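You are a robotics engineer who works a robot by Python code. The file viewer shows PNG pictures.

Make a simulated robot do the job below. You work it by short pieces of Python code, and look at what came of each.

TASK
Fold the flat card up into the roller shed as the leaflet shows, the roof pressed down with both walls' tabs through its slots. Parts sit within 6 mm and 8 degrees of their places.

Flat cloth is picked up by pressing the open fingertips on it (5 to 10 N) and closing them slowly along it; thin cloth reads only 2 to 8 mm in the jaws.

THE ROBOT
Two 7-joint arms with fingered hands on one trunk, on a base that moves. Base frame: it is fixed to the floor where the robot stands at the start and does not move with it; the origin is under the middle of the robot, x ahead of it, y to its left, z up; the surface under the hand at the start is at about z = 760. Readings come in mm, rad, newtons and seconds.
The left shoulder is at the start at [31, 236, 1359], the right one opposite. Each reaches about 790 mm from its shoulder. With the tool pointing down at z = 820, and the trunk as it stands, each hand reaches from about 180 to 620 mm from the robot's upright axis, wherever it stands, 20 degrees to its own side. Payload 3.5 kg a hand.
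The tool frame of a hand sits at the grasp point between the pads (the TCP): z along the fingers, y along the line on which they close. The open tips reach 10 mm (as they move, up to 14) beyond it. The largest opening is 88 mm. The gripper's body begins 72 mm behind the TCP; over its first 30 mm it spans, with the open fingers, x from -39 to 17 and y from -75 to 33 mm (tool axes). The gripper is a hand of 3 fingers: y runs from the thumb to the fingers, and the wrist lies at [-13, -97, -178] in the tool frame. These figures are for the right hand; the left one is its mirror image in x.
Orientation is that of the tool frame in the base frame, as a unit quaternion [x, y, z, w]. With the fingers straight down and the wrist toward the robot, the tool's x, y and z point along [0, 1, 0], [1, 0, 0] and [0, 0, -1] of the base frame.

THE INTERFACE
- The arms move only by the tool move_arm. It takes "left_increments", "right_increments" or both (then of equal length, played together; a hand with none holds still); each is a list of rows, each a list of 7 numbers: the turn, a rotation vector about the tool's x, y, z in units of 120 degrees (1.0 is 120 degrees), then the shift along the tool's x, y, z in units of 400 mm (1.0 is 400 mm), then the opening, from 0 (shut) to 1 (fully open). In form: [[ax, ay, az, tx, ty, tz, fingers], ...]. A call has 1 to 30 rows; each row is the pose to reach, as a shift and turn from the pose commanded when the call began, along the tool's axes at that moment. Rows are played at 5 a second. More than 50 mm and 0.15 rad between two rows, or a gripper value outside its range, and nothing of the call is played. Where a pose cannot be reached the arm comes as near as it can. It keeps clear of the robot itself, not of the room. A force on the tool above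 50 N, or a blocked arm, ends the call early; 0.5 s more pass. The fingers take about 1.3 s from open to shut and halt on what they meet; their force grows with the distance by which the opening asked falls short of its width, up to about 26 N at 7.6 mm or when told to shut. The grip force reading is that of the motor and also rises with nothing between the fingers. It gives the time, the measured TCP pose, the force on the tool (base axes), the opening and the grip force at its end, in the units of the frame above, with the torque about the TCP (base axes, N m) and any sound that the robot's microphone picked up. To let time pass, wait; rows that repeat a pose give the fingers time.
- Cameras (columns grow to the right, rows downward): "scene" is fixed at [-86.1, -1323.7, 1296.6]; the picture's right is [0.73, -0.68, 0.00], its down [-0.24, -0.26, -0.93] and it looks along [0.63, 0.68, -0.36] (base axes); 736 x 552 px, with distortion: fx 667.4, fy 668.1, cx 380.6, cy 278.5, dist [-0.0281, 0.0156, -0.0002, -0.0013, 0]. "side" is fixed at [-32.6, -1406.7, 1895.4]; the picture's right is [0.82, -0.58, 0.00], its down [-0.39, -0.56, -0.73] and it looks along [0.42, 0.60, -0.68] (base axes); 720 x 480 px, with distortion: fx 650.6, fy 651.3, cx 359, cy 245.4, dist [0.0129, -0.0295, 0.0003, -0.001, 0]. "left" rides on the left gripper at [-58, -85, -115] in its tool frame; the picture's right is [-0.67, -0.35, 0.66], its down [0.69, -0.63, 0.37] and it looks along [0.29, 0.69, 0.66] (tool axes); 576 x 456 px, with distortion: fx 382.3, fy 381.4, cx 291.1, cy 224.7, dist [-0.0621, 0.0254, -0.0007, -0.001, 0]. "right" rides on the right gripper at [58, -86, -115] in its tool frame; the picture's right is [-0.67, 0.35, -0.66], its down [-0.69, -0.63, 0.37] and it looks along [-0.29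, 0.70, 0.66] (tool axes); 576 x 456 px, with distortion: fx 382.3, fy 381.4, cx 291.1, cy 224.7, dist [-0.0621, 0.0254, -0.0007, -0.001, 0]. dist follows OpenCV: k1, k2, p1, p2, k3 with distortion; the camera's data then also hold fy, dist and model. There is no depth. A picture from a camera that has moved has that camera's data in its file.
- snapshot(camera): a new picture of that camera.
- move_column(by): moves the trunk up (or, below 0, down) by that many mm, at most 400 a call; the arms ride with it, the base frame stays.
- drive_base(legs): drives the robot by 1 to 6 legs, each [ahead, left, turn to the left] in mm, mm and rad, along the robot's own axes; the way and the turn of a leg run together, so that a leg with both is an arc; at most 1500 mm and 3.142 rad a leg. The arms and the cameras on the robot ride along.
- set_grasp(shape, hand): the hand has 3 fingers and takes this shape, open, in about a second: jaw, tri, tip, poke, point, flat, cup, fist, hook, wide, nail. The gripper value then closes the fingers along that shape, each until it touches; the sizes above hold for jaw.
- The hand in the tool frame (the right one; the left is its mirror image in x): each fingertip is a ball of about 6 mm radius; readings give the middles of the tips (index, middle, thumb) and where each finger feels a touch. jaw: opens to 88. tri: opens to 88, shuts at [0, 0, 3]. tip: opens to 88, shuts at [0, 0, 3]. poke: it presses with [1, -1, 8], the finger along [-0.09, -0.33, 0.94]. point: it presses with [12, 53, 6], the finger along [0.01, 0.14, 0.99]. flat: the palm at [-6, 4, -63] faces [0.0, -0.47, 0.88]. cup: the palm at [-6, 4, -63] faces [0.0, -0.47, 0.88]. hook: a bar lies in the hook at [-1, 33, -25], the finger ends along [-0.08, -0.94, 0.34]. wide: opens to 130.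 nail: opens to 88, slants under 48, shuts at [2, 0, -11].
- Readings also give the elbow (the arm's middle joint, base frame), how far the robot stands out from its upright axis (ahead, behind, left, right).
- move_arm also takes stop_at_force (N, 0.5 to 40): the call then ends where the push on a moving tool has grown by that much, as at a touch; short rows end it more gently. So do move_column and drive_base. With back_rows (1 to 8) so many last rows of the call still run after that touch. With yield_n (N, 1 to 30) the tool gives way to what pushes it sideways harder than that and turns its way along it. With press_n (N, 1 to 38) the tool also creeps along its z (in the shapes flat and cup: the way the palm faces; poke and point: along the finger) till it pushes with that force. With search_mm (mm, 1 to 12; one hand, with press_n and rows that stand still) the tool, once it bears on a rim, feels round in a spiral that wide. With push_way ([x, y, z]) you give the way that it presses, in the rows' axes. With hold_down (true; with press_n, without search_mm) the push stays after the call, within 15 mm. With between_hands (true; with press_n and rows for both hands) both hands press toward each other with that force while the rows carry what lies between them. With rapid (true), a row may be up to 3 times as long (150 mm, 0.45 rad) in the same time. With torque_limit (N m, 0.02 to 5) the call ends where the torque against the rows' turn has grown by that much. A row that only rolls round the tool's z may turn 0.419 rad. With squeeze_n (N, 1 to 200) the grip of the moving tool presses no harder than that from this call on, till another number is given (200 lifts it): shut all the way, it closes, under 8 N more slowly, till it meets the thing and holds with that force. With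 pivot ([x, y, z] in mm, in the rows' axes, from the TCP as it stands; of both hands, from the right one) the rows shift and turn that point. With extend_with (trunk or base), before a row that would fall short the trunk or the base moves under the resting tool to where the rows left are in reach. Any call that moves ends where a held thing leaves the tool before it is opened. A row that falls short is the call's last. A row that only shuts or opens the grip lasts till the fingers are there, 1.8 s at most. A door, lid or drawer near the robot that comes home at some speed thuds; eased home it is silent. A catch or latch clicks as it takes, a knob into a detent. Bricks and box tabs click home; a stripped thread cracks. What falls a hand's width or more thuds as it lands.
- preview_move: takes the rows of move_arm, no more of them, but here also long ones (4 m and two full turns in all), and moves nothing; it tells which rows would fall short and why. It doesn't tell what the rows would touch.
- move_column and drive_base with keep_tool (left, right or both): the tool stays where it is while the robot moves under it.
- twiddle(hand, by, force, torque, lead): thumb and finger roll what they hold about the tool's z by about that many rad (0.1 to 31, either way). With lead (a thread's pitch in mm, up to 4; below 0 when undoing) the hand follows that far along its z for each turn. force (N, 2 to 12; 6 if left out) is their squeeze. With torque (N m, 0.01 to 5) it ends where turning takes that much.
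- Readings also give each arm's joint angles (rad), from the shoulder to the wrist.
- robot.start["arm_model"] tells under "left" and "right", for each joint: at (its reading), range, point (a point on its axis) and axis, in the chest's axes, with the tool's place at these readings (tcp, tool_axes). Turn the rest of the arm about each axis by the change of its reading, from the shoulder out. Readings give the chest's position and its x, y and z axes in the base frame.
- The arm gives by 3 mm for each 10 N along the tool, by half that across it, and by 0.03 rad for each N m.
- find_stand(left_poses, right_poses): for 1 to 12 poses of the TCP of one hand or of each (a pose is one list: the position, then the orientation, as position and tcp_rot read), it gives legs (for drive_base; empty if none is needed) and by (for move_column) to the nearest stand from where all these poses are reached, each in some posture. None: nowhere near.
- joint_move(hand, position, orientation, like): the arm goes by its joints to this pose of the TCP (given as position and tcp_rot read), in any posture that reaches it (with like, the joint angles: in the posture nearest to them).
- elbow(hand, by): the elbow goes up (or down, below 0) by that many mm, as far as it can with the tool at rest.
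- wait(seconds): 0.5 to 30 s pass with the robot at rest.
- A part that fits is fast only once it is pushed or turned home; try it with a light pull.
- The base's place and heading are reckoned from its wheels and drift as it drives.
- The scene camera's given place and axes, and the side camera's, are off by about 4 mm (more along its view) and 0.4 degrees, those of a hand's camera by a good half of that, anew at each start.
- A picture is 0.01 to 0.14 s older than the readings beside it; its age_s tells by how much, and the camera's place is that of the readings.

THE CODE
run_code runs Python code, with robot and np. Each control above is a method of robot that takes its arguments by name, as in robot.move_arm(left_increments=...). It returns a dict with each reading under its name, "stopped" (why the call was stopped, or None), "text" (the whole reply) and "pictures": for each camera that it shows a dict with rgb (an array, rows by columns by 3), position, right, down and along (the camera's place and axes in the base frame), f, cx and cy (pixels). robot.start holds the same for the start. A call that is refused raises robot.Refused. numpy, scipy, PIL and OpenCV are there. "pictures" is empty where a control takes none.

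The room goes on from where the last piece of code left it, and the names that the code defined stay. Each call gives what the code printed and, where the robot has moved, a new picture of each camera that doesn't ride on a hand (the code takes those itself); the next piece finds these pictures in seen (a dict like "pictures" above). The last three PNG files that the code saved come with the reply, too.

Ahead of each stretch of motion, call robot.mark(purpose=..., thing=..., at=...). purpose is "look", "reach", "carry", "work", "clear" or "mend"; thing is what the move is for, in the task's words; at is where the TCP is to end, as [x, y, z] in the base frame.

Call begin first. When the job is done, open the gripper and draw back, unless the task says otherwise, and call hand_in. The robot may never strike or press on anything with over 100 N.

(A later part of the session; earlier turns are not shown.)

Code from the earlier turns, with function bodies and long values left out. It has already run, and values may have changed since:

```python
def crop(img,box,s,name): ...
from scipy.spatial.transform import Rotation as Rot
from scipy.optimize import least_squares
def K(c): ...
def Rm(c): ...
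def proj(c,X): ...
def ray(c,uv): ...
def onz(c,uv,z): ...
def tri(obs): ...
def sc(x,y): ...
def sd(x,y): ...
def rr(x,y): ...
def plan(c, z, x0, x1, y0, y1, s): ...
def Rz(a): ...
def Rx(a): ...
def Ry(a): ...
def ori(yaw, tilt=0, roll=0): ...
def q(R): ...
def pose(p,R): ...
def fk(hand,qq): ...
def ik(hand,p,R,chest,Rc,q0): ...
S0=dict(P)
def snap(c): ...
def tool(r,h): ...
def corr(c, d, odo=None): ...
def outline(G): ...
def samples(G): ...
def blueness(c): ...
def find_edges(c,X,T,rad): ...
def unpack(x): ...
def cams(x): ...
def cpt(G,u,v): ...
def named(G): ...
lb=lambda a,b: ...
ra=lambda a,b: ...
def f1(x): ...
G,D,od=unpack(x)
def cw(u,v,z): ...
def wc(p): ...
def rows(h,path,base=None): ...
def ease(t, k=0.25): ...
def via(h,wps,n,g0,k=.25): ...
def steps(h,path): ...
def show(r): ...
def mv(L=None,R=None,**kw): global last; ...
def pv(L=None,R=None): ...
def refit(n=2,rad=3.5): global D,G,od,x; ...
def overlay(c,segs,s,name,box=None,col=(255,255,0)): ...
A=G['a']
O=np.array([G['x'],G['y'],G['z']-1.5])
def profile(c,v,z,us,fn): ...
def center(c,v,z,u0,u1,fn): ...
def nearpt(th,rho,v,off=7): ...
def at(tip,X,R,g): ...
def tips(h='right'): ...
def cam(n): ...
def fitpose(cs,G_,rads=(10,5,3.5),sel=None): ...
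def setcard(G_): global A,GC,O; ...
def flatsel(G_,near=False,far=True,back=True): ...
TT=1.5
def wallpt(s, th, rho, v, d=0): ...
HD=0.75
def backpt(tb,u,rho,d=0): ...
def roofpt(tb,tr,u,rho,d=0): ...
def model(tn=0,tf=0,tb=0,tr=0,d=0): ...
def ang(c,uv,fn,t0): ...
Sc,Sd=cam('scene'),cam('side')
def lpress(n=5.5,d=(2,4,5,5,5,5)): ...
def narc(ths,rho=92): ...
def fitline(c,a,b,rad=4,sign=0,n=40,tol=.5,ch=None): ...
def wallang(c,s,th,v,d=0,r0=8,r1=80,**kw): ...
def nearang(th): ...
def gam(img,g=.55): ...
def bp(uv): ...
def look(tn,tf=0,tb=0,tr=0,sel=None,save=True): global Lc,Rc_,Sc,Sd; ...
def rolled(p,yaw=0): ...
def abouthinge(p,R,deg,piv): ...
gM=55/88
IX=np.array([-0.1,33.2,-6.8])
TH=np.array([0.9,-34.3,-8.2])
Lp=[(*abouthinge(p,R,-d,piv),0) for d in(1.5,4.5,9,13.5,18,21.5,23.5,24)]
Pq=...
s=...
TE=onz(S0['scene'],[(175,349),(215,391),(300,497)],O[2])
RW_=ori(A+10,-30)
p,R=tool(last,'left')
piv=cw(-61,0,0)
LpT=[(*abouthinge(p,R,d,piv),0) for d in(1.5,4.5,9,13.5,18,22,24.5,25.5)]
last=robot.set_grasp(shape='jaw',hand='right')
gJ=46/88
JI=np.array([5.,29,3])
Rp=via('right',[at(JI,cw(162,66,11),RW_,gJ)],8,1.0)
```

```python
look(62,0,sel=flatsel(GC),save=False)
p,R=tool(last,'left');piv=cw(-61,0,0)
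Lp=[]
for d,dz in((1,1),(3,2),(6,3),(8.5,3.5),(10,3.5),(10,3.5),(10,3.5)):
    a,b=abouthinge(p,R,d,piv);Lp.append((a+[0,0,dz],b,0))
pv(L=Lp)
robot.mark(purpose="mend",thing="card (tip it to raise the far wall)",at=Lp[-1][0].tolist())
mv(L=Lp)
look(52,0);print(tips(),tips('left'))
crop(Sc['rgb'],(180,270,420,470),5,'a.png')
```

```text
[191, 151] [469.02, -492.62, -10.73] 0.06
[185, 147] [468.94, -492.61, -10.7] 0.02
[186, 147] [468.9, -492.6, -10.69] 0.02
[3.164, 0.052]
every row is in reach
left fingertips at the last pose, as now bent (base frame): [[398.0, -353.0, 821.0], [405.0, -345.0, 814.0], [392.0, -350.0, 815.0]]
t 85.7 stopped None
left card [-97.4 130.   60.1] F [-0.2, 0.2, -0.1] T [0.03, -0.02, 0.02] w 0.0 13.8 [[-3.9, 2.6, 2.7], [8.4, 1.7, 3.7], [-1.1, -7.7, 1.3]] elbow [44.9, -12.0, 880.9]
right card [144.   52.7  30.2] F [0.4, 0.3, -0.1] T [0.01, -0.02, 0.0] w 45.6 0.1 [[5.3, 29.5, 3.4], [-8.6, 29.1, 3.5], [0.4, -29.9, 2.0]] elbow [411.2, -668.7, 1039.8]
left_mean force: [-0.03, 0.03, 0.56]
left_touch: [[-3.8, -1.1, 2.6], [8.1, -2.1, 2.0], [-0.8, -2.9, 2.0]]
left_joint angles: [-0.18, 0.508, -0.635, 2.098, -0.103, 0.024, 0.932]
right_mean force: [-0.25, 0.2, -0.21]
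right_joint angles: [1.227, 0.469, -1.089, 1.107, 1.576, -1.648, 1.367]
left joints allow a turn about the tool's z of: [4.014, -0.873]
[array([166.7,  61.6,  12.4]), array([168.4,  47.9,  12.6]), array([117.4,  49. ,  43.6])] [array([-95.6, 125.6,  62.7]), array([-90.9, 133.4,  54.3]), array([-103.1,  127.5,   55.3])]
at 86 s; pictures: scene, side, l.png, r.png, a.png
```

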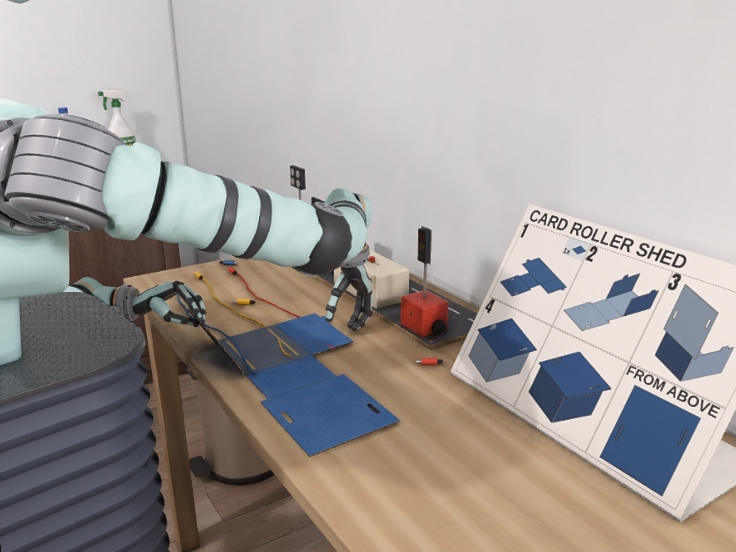

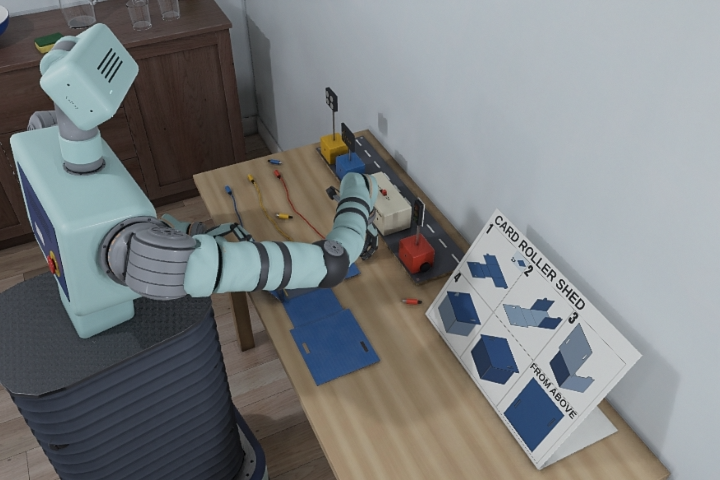

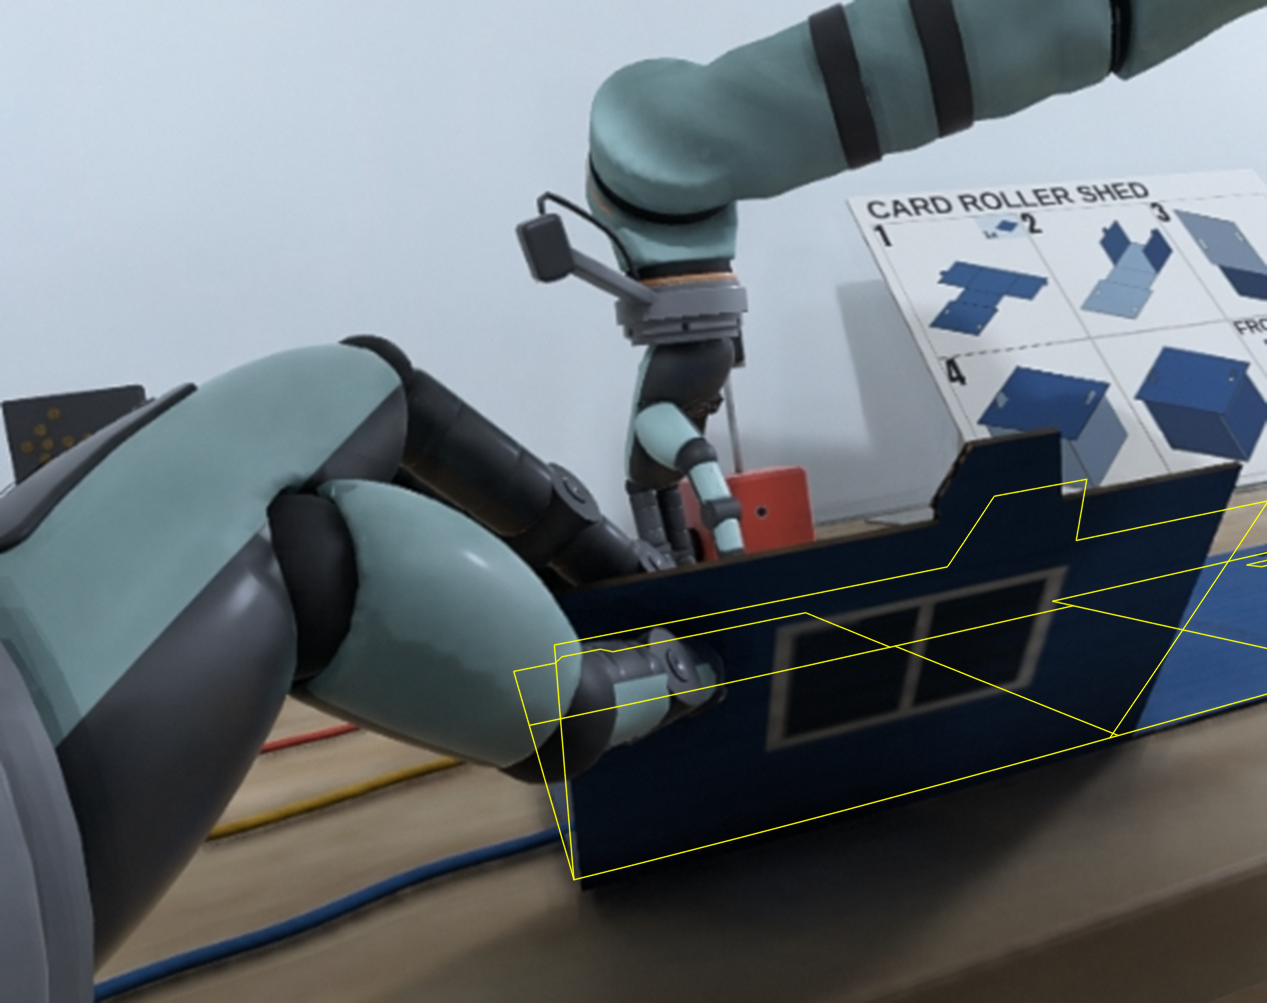

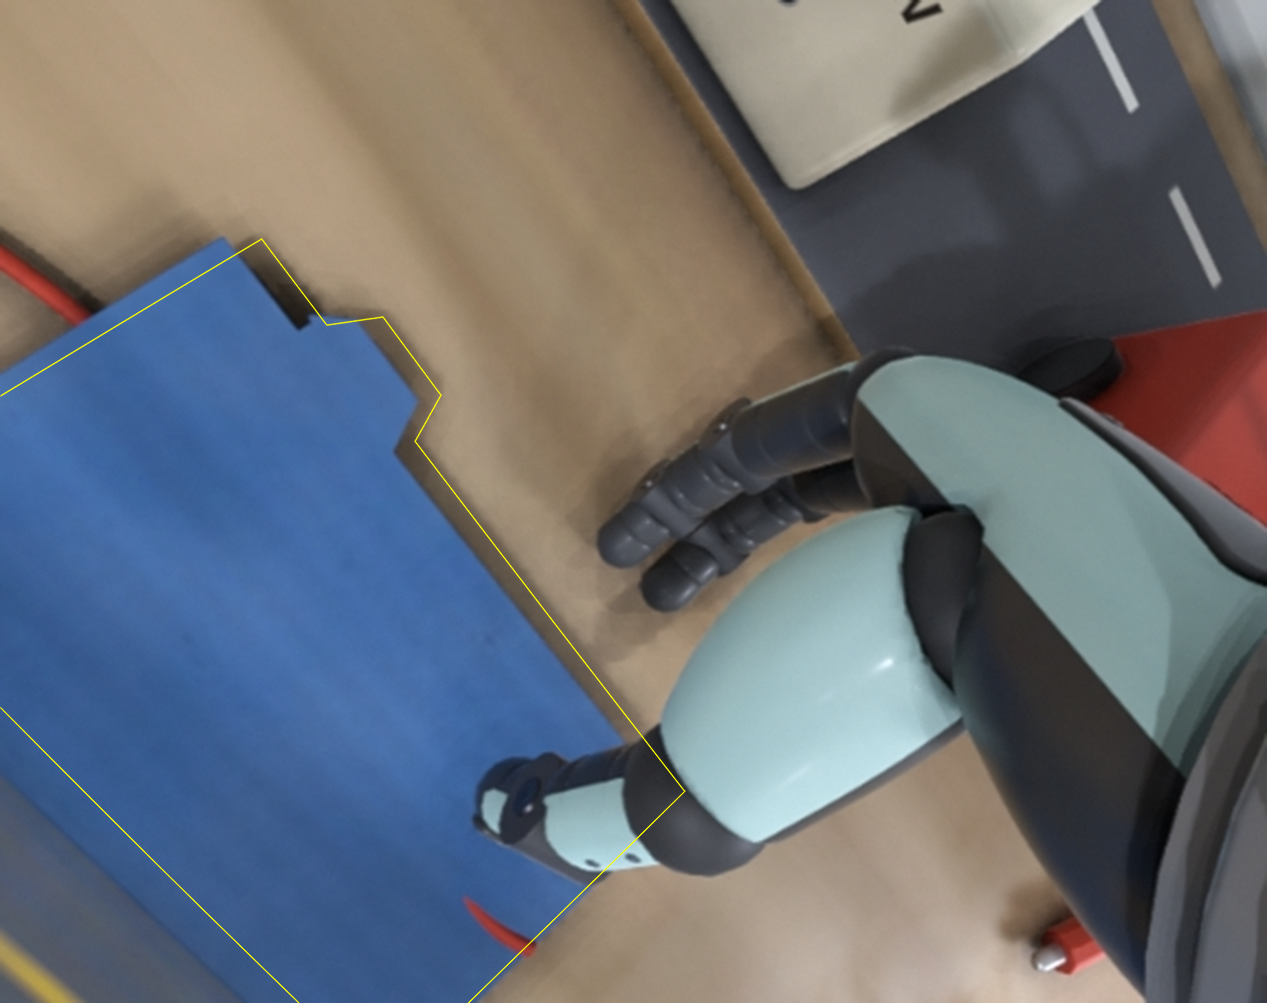

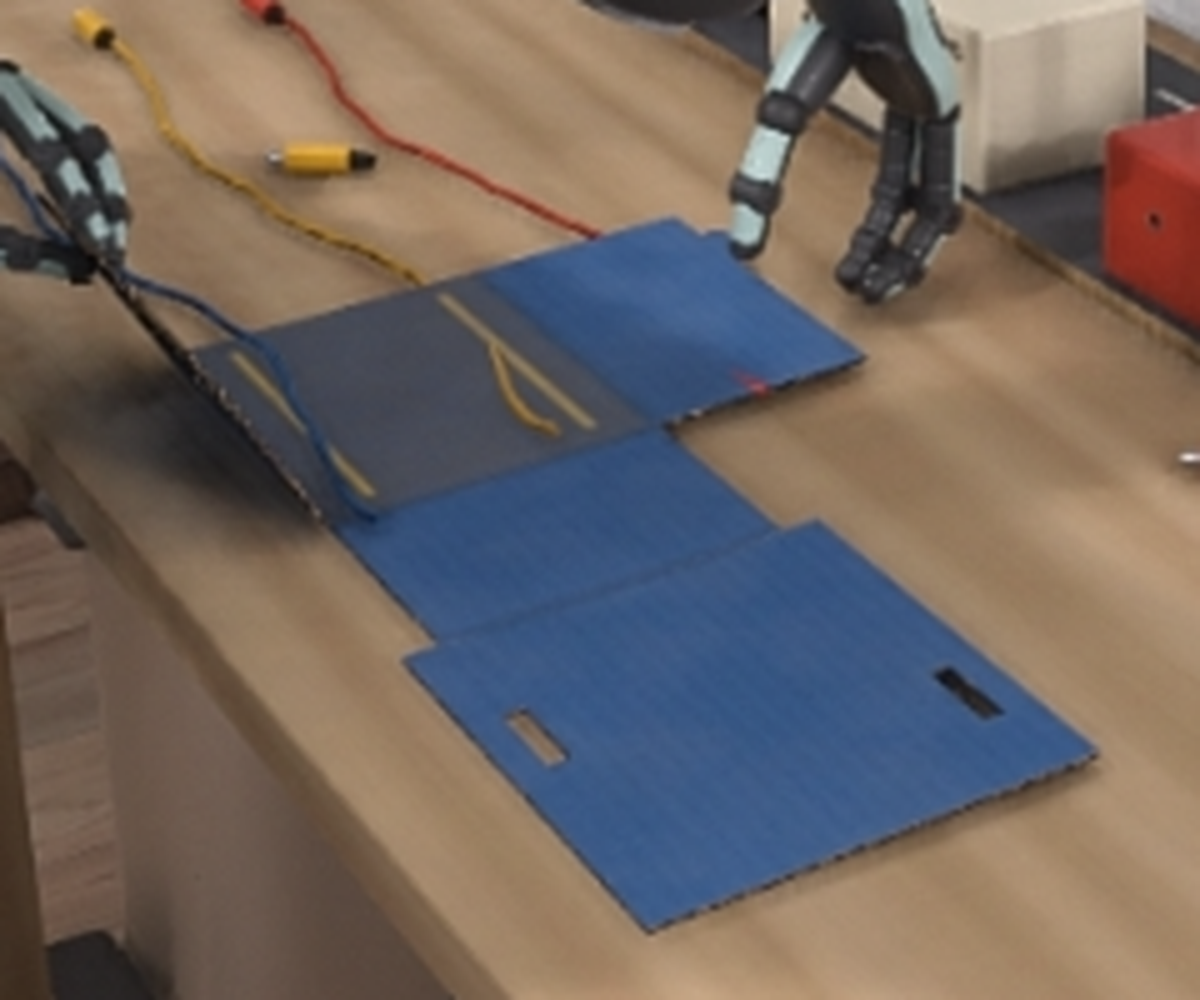

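```python
a_=np.array((223,237))/2.2-.5
X,e=tri([(Rc_,a_),(Sc,np.array((180+677/5,270+215/5))-.5)]);print('front corner',wc(X),e)
print([wc(onz(Sc,np.array((180+867/5,270+356/5))-.5,O[2]+z)[0]) for z in (4,7,10)])
p,R=tool(last,'left');piv=cw(-63,0,0);U=Rz(A)[:,0]
for tot,du in((13,0),(13,15),(16,15)):
    Lp=[]
    for f in(.15,.45,.8,1):
        a,b=abouthinge(p,R,tot*f,piv);Lp.append((a+U*du*f+[0,0,1.5*f],b,0))
    pv(L=Lp);print(Lp[-1][0]+Lp[-1][1]@[13,-97,-178],Lp[-1][0]+Lp[-1][1]@[-58,-85,-115])
```

```text
front corner [138.9 151.8   7.7] [array([ 0.2, -0. ]), array([-0.,  0.])]
[array([143.1,  11.7,   4. ]), array([140.1,   6.4,   7. ]), array([137.1,   1.1,  10. ])]
[5.194, 0.079]
every row is in reach
left fingertips at the last pose, as now bent (base frame): [[385.0, -350.0, 814.0], [394.0, -343.0, 808.0], [381.0, -347.0, 806.0]]
[ 252.1 -191.5  796.2] [ 242.8 -284.4  817. ]
[2.996, 0.079]
every row is in reach
left fingertips at the last pose, as now bent (base frame): [[400.0, -353.0, 814.0], [408.0, -346.0, 808.0], [396.0, -350.0, 806.0]]
[ 266.9 -194.3  796.2] [ 257.5 -287.2  817. ]
[3.806, 0.098]
every row is in reach
left fingertips at the last pose, as now bent (base frame): [[397.0, -353.0, 811.0], [406.0, -345.0, 805.0], [393.0, -349.0, 803.0]]
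[ 265.3 -194.   785.4] [ 254.9 -286.7  806.6]
at 86 s; pictures: scene, side
```

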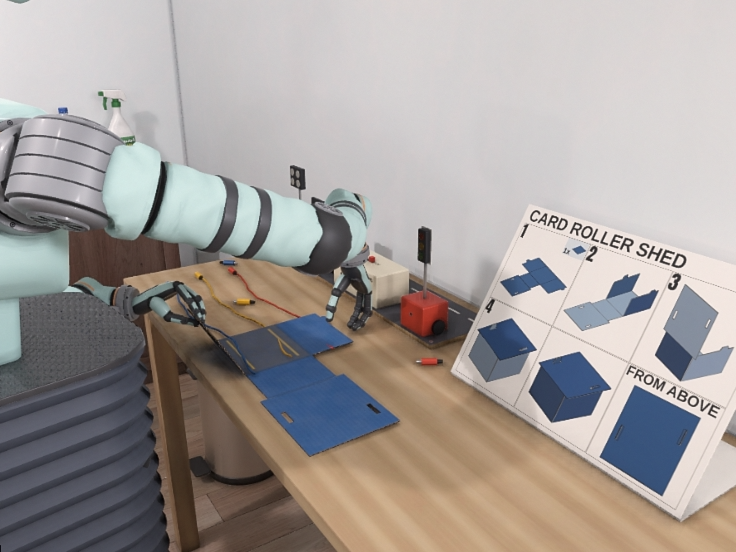

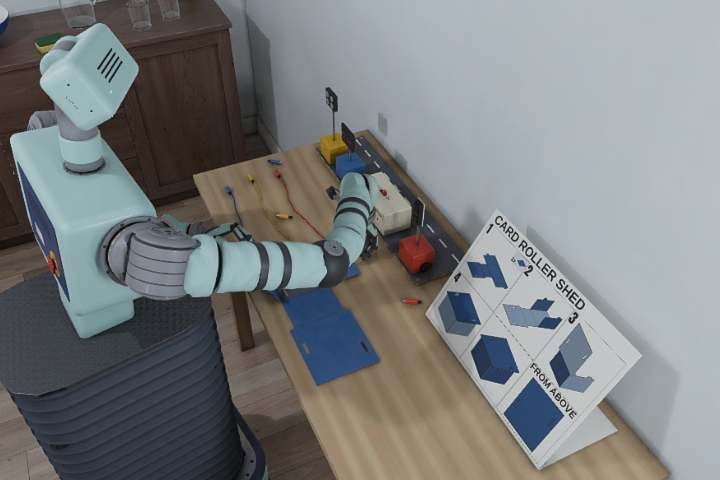

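```python
JI=np.array([5.3,29.5,3.4]);JM=np.array([-8.6,29.1,3.5]);JT=np.array([0.4,-29.9,2.0])
p,R=tool(last,'left');Lp=[];Rp=[]
for f in(.15,.45,.8,1):
    a,b=abouthinge(p,R,12*f,piv);Lp.append((a+U*3*f+[0,0,1*f],b,0))
    Rp.append(at(JI,cw(166.7-13*f,61.6,12.4-3*f),ori(A+8.9-2*f,-30-3*f),gJ))
robot.mark(purpose="mend",thing="card (tip it to raise the far wall)",at=Lp[-1][0].tolist())
mv(Lp,Rp)
look(45,0);print(tips(),tips('left'))
crop(Sc['rgb'],(270,280,380,370),10,'a.png')
```

```text
t 87.0 stopped None
left card [-106.9  130.3   52.4] F [0.4, 0.8, 0.3] T [-0.01, 0.03, 0.01] w 0.0 13.9 [[-3.9, 2.6, 2.7], [8.4, 1.7, 3.7], [-1.1, -7.7, 1.3]] elbow [24.5, -40.8, 875.4]
right card [130.   54.9  27.4] F [0.1, 1.0, 0.0] T [-0.01, 0.01, 0.0] w 45.6 0.0 [[5.3, 29.5, 3.4], [-8.6, 29.1, 3.5], [0.4, -29.9, 2.0]] elbow [411.7, -671.1, 1035.9]
left_touch: [[-3.9, -1.5, 2.3], [9.7, -1.0, 2.2], [-1.4, -2.3, 1.9]]
left_joint angles: [-0.243, 0.414, -0.586, 1.953, -0.333, 0.403, 0.78]
right_joint angles: [1.222, 0.466, -1.094, 1.119, 1.62, -1.686, 1.431]
left joints allow a turn about the tool's z of: [3.491, -1.047]
right joints allow a turn about the tool's z of: [0.873, -1.222]
[array([152.2,  62.8,   8.6]), array([153.4,  49. ,   8.8]), array([103.9,  52.2,  41.9])] [array([-105.7,  125.9,   55.3]), array([-99.4, 133.8,  48.1]), array([-111.5,  127.9,   46.5])]
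at 87 s; pictures: scene, side, l.png, r.png, a.png
```

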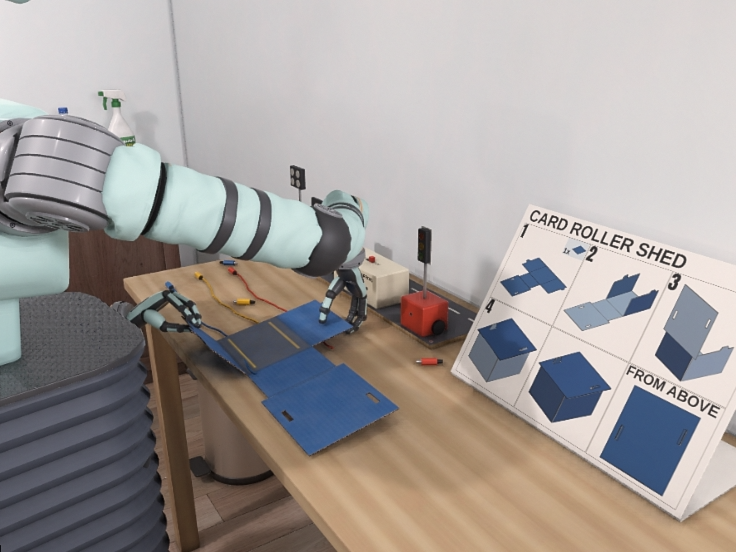

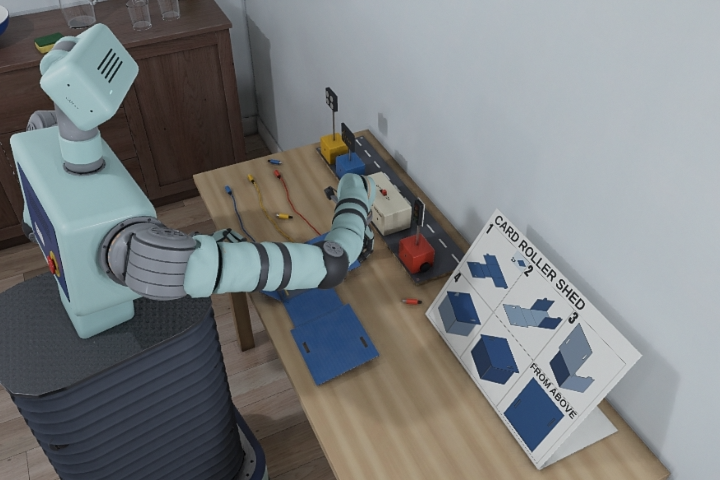

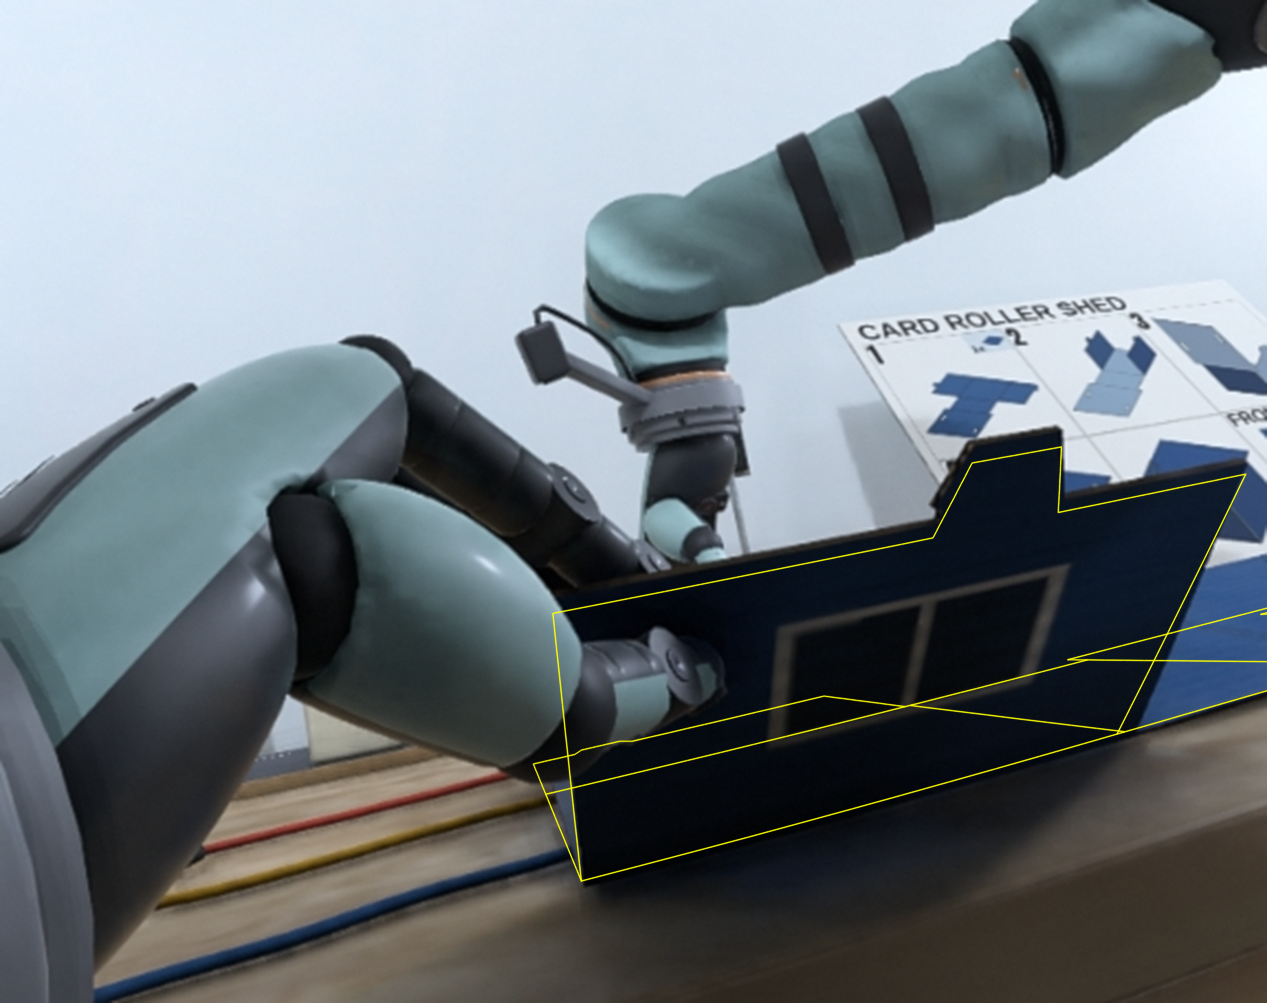

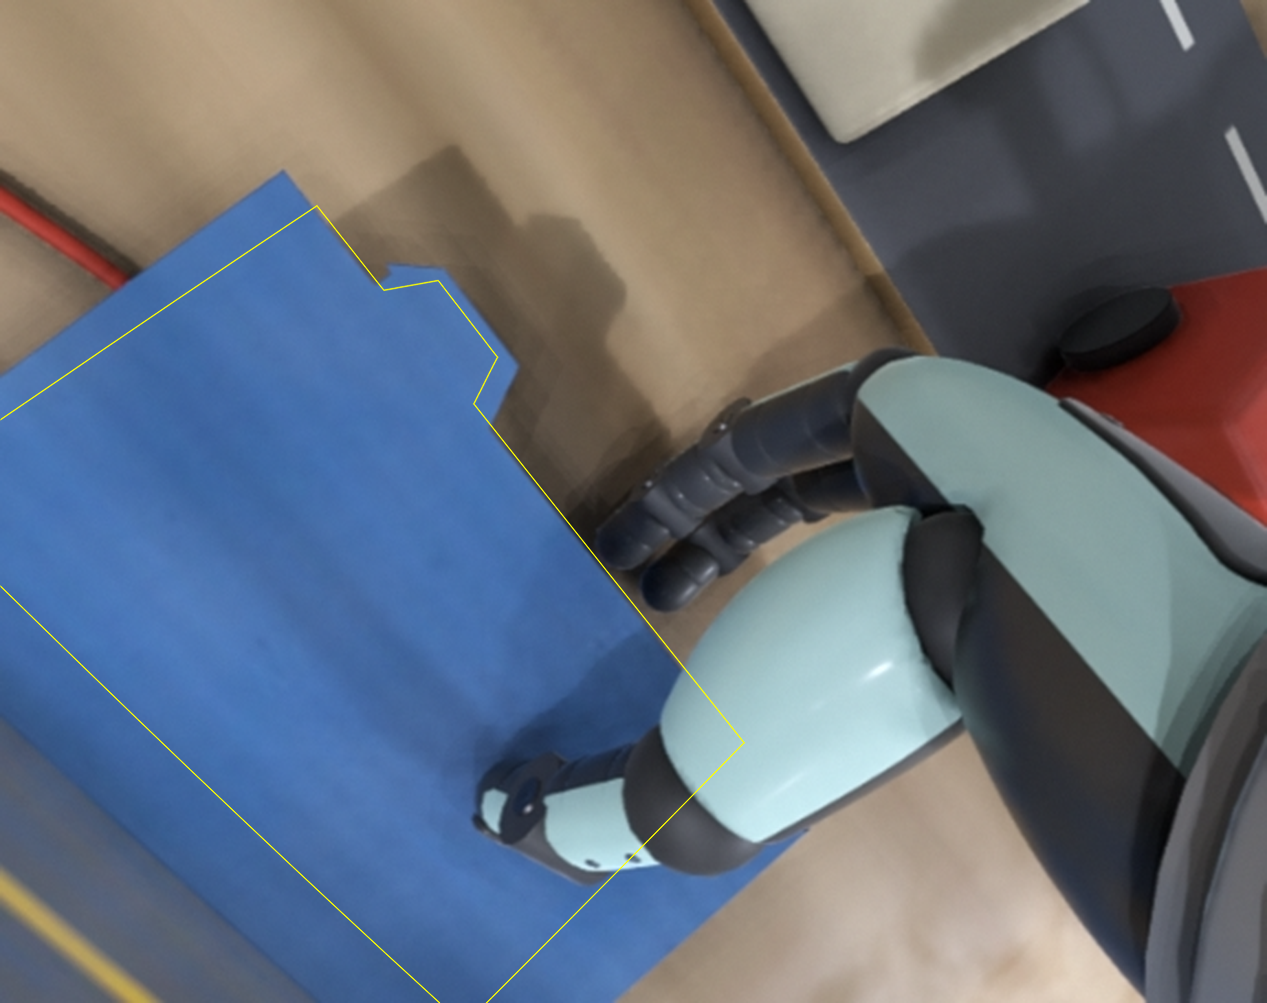

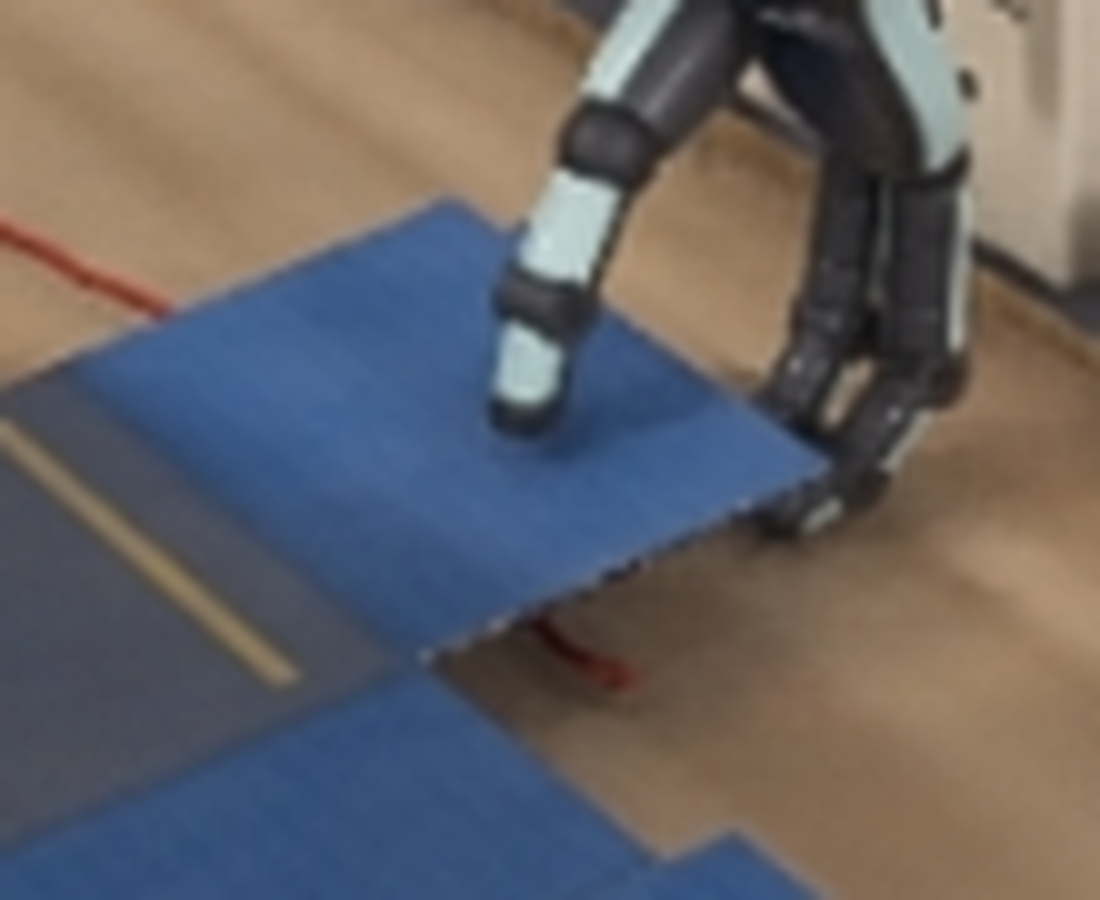

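```python
import inspect
print(A,O,GC)
print(tips('right')); print(tips('left'))
print(last.keys())
print(last['text'][:2500])
```

```text
-10.691853014804497 [ 468.9 -492.6  759.6] {'x': np.float64(468.90376242628196), 'y': np.float64(-492.60001508213054), 'z': np.float64(761.0726257879255), 'a': np.float64(-10.691853014804497), 'W': np.float64(60.05466080834172), 'L': np.float64(149.62056695608487), 'H': np.float64(85.02755356883623), 'g': np.float64(2.2504119252842223), 'Hb': np.float64(86.4946841218928), 'RW': np.float64(73.10669369373616), 'RL': np.float64(162.47773415571646), 'nt': 63.5, 'nh': np.float64(16.007454946313757), 'ft': 116, 'fh': np.float64(9.883403507810598), 'su': np.float64(57.58641612148414), 'sw': np.float64(7.371109903696817), 'sl': np.float64(31.39957300906047), 'ns': np.float64(62.6346810625855), 'fs': np.float64(113.48814136826414)}
[array([152.2,  62.8,   8.6]), array([153.4,  49. ,   8.8]), array([103.9,  52.2,  41.9])]
[array([-105.7,  125.9,   55.3]), array([-99.4, 133.8,  48.1]), array([-111.5,  127.9,   46.5])]
dict_keys(['stopped', 'text', 't', 'left_position', 'left_tcp_rot', 'left_wrist_force', 'left_wrist_torque', 'left_grip_width', 'left_grip_force', 'left_shape', 'left_fingertips', 'left_touch', 'left_joint angles', 'left_elbow', 'right_position', 'right_tcp_rot', 'right_wrist_force', 'right_wrist_torque', 'right_grip_width', 'right_grip_force', 'right_shape', 'right_fingertips', 'right_joint angles', 'right_elbow', "left joints allow a turn about the tool's z of", "right joints allow a turn about the tool's z of", 'trunk travel left (down, up)', 'robot x, y, heading', 'stands out', 'chest position', 'chest axes', 'pictures'])
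t: 87.0
left_position: [388.0, -344.7, 812.0]
left_tcp_rot: [0.715, 0.428, -0.016, 0.553]
left_wrist_force: [0.4, 0.8, 0.3]
left_wrist_torque: [-0.01, 0.03, 0.01]
left_grip_width: 0.0
left_grip_force: 13.9
left_shape: jaw
left_fingertips: [[-3.9, 2.6, 2.7], [8.4, 1.7, 3.7], [-1.1, -7.7, 1.3]]
left_touch: [[-3.9, -1.5, 2.3], [9.7, -1.0, 2.2], [-1.4, -2.3, 1.9]]
left_joint angles: [-0.243, 0.414, -0.586, 1.953, -0.333, 0.403, 0.78]
left_elbow: [24.5, -40.8, 875.4]
right_position: [606.8, -462.8, 787.0]
right_tcp_rot: [0.701, 0.655, -0.193, -0.205]
right_wrist_force: [0.1, 1.0, 0.0]
right_wrist_torque: [-0.01, 0.01, 0.0]
right_grip_width: 45.6
right_grip_force: 0.0
right_shape: jaw
right_fingertips: [[5.3, 29.5, 3.4], [-8.6, 29.1, 3.5], [0.4, -29.9, 2.0]]
right_joint angles: [1.222, 0.466, -1.094, 1.119, 1.62, -1.686, 1.431]
right_elbow: [411.7, -671.1, 1035.9]
left joints allow a turn about the tool's z of: [3.491, -1.047]
right joints allow a turn about the tool's z of: [0.873, -1.222]
trunk travel left (down, up): [-226.0, 228.0]
robot x, y, heading: [67.9, -382.2, 0.005]
stands out: [611.0, 230.0, 416.0, 358.0]
chest position: [78.3, -382.8, 1149.2]
chest axes: [[0.99, 0.0003, -0.1411], [-0.0003, 1.0, -0.0002], [0.1411, 0.0002, 0.99]]
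at 87 s; pictures: none, as the robot has not moved
```

```python
import time
t0=time.time()
sr=robot.snapshot(camera='right'); ss=robot.snapshot(camera='scene')
print(sr.keys() if isinstance(sr,dict) else sr, time.time()-t0)
print(sr.get('t'))
from PIL import Image
pr=sr['pictures']['right']; ps=ss['pictures']['scene']
Image.fromarray(pr['rgb']).resize((576*2,456*2),Image.LANCZOS).save('r.png')
Image.fromarray(ps['rgb']).crop((270,240,470,390)).resize((1200,900),Image.LANCZOS).save('s.png')
```

```text
dict_keys(['stopped', 'text', 'taken', 'pictures']) 2.322627305984497
None
at 87 s; pictures: r.png, s.png
```

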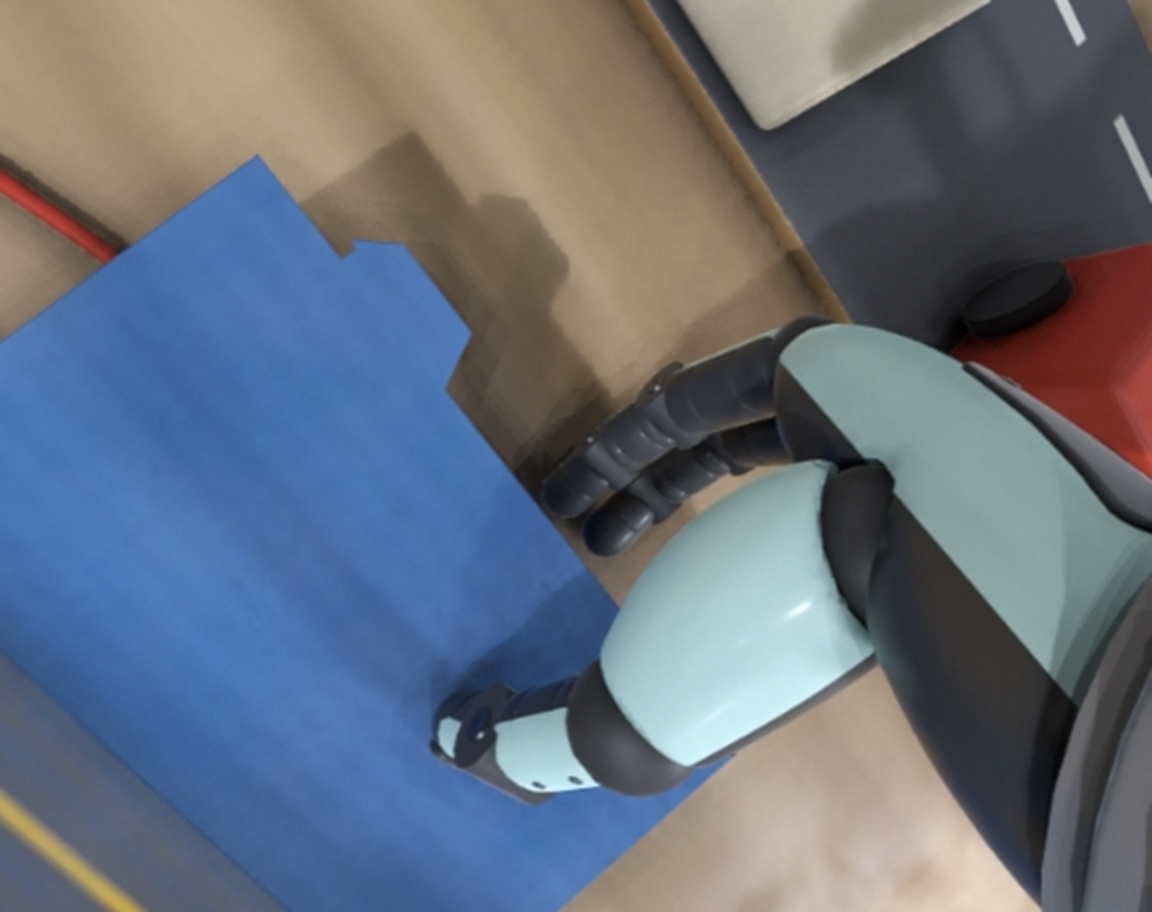

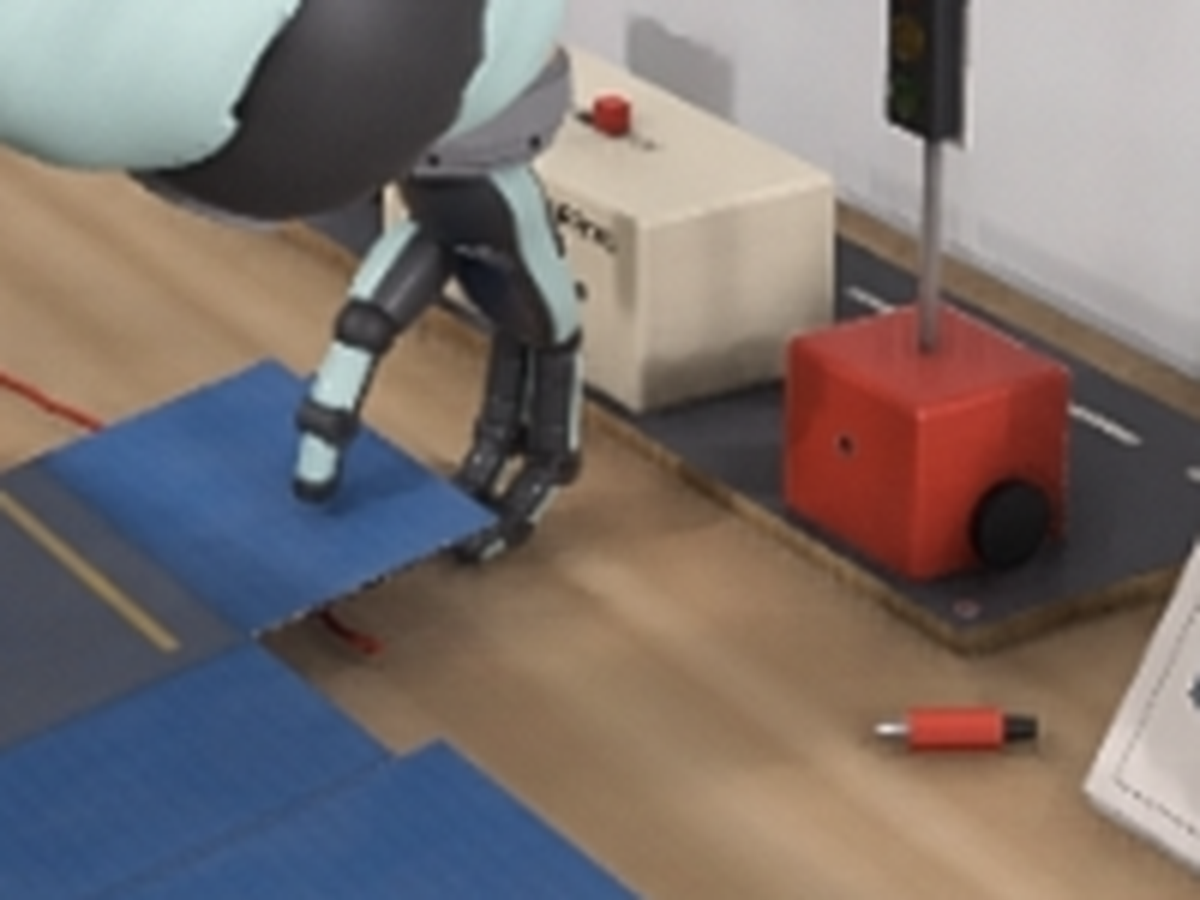

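```python
Rc_=cam('right'); Sc=cam('scene')
P=tri([(Rc_,(129,78)),(Sc,(315,300))]); print(P)
try: print(wc(P[0]))
except Exception as e: print(wc(P))
```

```text
(array([ 632.2, -372.4,  795. ]), [array([ 0.8, -0.1]), array([-0.1,  0. ])])
[138.2 148.4  35.5]
at 87 s; pictures: none, as the robot has not moved
```

```python
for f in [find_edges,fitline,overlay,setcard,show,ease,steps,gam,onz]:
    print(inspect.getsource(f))
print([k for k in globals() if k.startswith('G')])
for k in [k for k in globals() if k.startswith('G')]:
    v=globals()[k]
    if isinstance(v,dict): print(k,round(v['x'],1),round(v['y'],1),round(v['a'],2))
print(TT,HD)
Lc=cam('left');Sd=cam('side')
def tipped(S,du,dv,da,phi):
    piv=cw(-GC['W'],130,0);Q=Rz(da)@Rot.from_rotvec(np.radians(-phi)*Rz(A)[:,1]).as_matrix()
    f=lambda p:piv+Q@(p-piv)+Rz(A)@np.array([du,dv,0])
    return [(f(a),f(b)) for a,b in S]
S=tipped(model(58,0,0,0),-3.8,-1,0,9.6)
overlay(Lc,S,2.2,'l.png');overlay(Sc,S,4,'s.png',(170,230,470,430));overlay(Rc_,S,2,'r.png')
```

```text
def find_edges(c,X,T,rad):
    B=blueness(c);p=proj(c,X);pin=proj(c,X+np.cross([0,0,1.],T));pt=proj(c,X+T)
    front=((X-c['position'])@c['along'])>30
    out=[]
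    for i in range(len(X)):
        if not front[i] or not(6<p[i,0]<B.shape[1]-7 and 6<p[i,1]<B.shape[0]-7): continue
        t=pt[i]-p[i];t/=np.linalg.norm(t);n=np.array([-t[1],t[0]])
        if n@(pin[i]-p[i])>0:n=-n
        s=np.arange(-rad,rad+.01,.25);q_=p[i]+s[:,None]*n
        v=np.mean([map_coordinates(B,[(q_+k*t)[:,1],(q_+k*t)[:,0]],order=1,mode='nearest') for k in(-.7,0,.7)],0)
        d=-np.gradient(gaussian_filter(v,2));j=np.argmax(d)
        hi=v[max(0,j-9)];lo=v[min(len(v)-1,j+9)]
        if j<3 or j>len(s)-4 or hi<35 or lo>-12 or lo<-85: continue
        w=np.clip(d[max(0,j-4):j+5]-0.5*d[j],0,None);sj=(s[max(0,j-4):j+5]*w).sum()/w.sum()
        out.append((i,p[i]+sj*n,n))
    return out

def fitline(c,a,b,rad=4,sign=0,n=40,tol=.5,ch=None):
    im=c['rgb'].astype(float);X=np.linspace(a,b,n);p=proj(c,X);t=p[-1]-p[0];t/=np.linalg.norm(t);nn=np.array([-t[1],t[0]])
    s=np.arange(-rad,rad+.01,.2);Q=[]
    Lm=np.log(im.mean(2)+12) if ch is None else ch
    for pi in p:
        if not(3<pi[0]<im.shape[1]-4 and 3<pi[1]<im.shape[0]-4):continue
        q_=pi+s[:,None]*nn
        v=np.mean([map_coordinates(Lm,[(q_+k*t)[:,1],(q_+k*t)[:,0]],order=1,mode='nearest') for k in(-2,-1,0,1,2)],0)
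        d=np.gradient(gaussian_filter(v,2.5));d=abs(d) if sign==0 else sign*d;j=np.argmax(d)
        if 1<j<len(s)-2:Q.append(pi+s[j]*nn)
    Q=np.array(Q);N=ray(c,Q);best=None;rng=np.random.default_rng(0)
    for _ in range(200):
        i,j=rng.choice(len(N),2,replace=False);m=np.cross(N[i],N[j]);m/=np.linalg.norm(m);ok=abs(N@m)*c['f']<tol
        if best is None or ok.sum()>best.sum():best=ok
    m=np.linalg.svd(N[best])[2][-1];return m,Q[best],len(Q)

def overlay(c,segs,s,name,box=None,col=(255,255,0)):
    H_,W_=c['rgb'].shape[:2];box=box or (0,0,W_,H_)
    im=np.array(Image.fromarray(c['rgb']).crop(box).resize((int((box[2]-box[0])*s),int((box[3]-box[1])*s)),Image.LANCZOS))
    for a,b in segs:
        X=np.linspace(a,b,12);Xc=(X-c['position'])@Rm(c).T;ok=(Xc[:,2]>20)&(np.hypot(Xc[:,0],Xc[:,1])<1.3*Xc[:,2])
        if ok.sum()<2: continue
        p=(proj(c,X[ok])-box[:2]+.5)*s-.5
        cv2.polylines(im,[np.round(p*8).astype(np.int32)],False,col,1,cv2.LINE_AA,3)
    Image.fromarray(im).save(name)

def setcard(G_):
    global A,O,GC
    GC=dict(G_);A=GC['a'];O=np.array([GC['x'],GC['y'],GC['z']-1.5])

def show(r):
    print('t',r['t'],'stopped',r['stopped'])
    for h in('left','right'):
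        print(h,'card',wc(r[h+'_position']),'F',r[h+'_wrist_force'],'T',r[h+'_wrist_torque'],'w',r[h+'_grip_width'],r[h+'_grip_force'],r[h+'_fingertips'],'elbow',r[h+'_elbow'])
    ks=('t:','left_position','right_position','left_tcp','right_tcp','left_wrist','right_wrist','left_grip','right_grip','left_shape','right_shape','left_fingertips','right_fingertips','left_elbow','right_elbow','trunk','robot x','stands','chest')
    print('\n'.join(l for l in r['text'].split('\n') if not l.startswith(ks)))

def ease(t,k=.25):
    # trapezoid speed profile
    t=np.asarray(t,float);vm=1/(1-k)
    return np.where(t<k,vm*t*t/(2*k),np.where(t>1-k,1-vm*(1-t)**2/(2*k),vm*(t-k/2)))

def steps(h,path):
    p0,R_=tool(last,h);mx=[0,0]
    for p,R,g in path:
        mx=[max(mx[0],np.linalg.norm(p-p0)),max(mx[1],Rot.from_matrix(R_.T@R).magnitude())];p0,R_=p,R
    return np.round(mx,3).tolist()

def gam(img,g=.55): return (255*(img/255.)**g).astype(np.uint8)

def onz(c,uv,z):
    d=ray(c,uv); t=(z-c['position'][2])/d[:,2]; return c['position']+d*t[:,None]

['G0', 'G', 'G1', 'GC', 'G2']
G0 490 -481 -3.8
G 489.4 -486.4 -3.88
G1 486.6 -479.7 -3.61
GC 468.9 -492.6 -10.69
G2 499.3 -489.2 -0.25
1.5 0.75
at 87 s; pictures: l.png, s.png, r.png
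```

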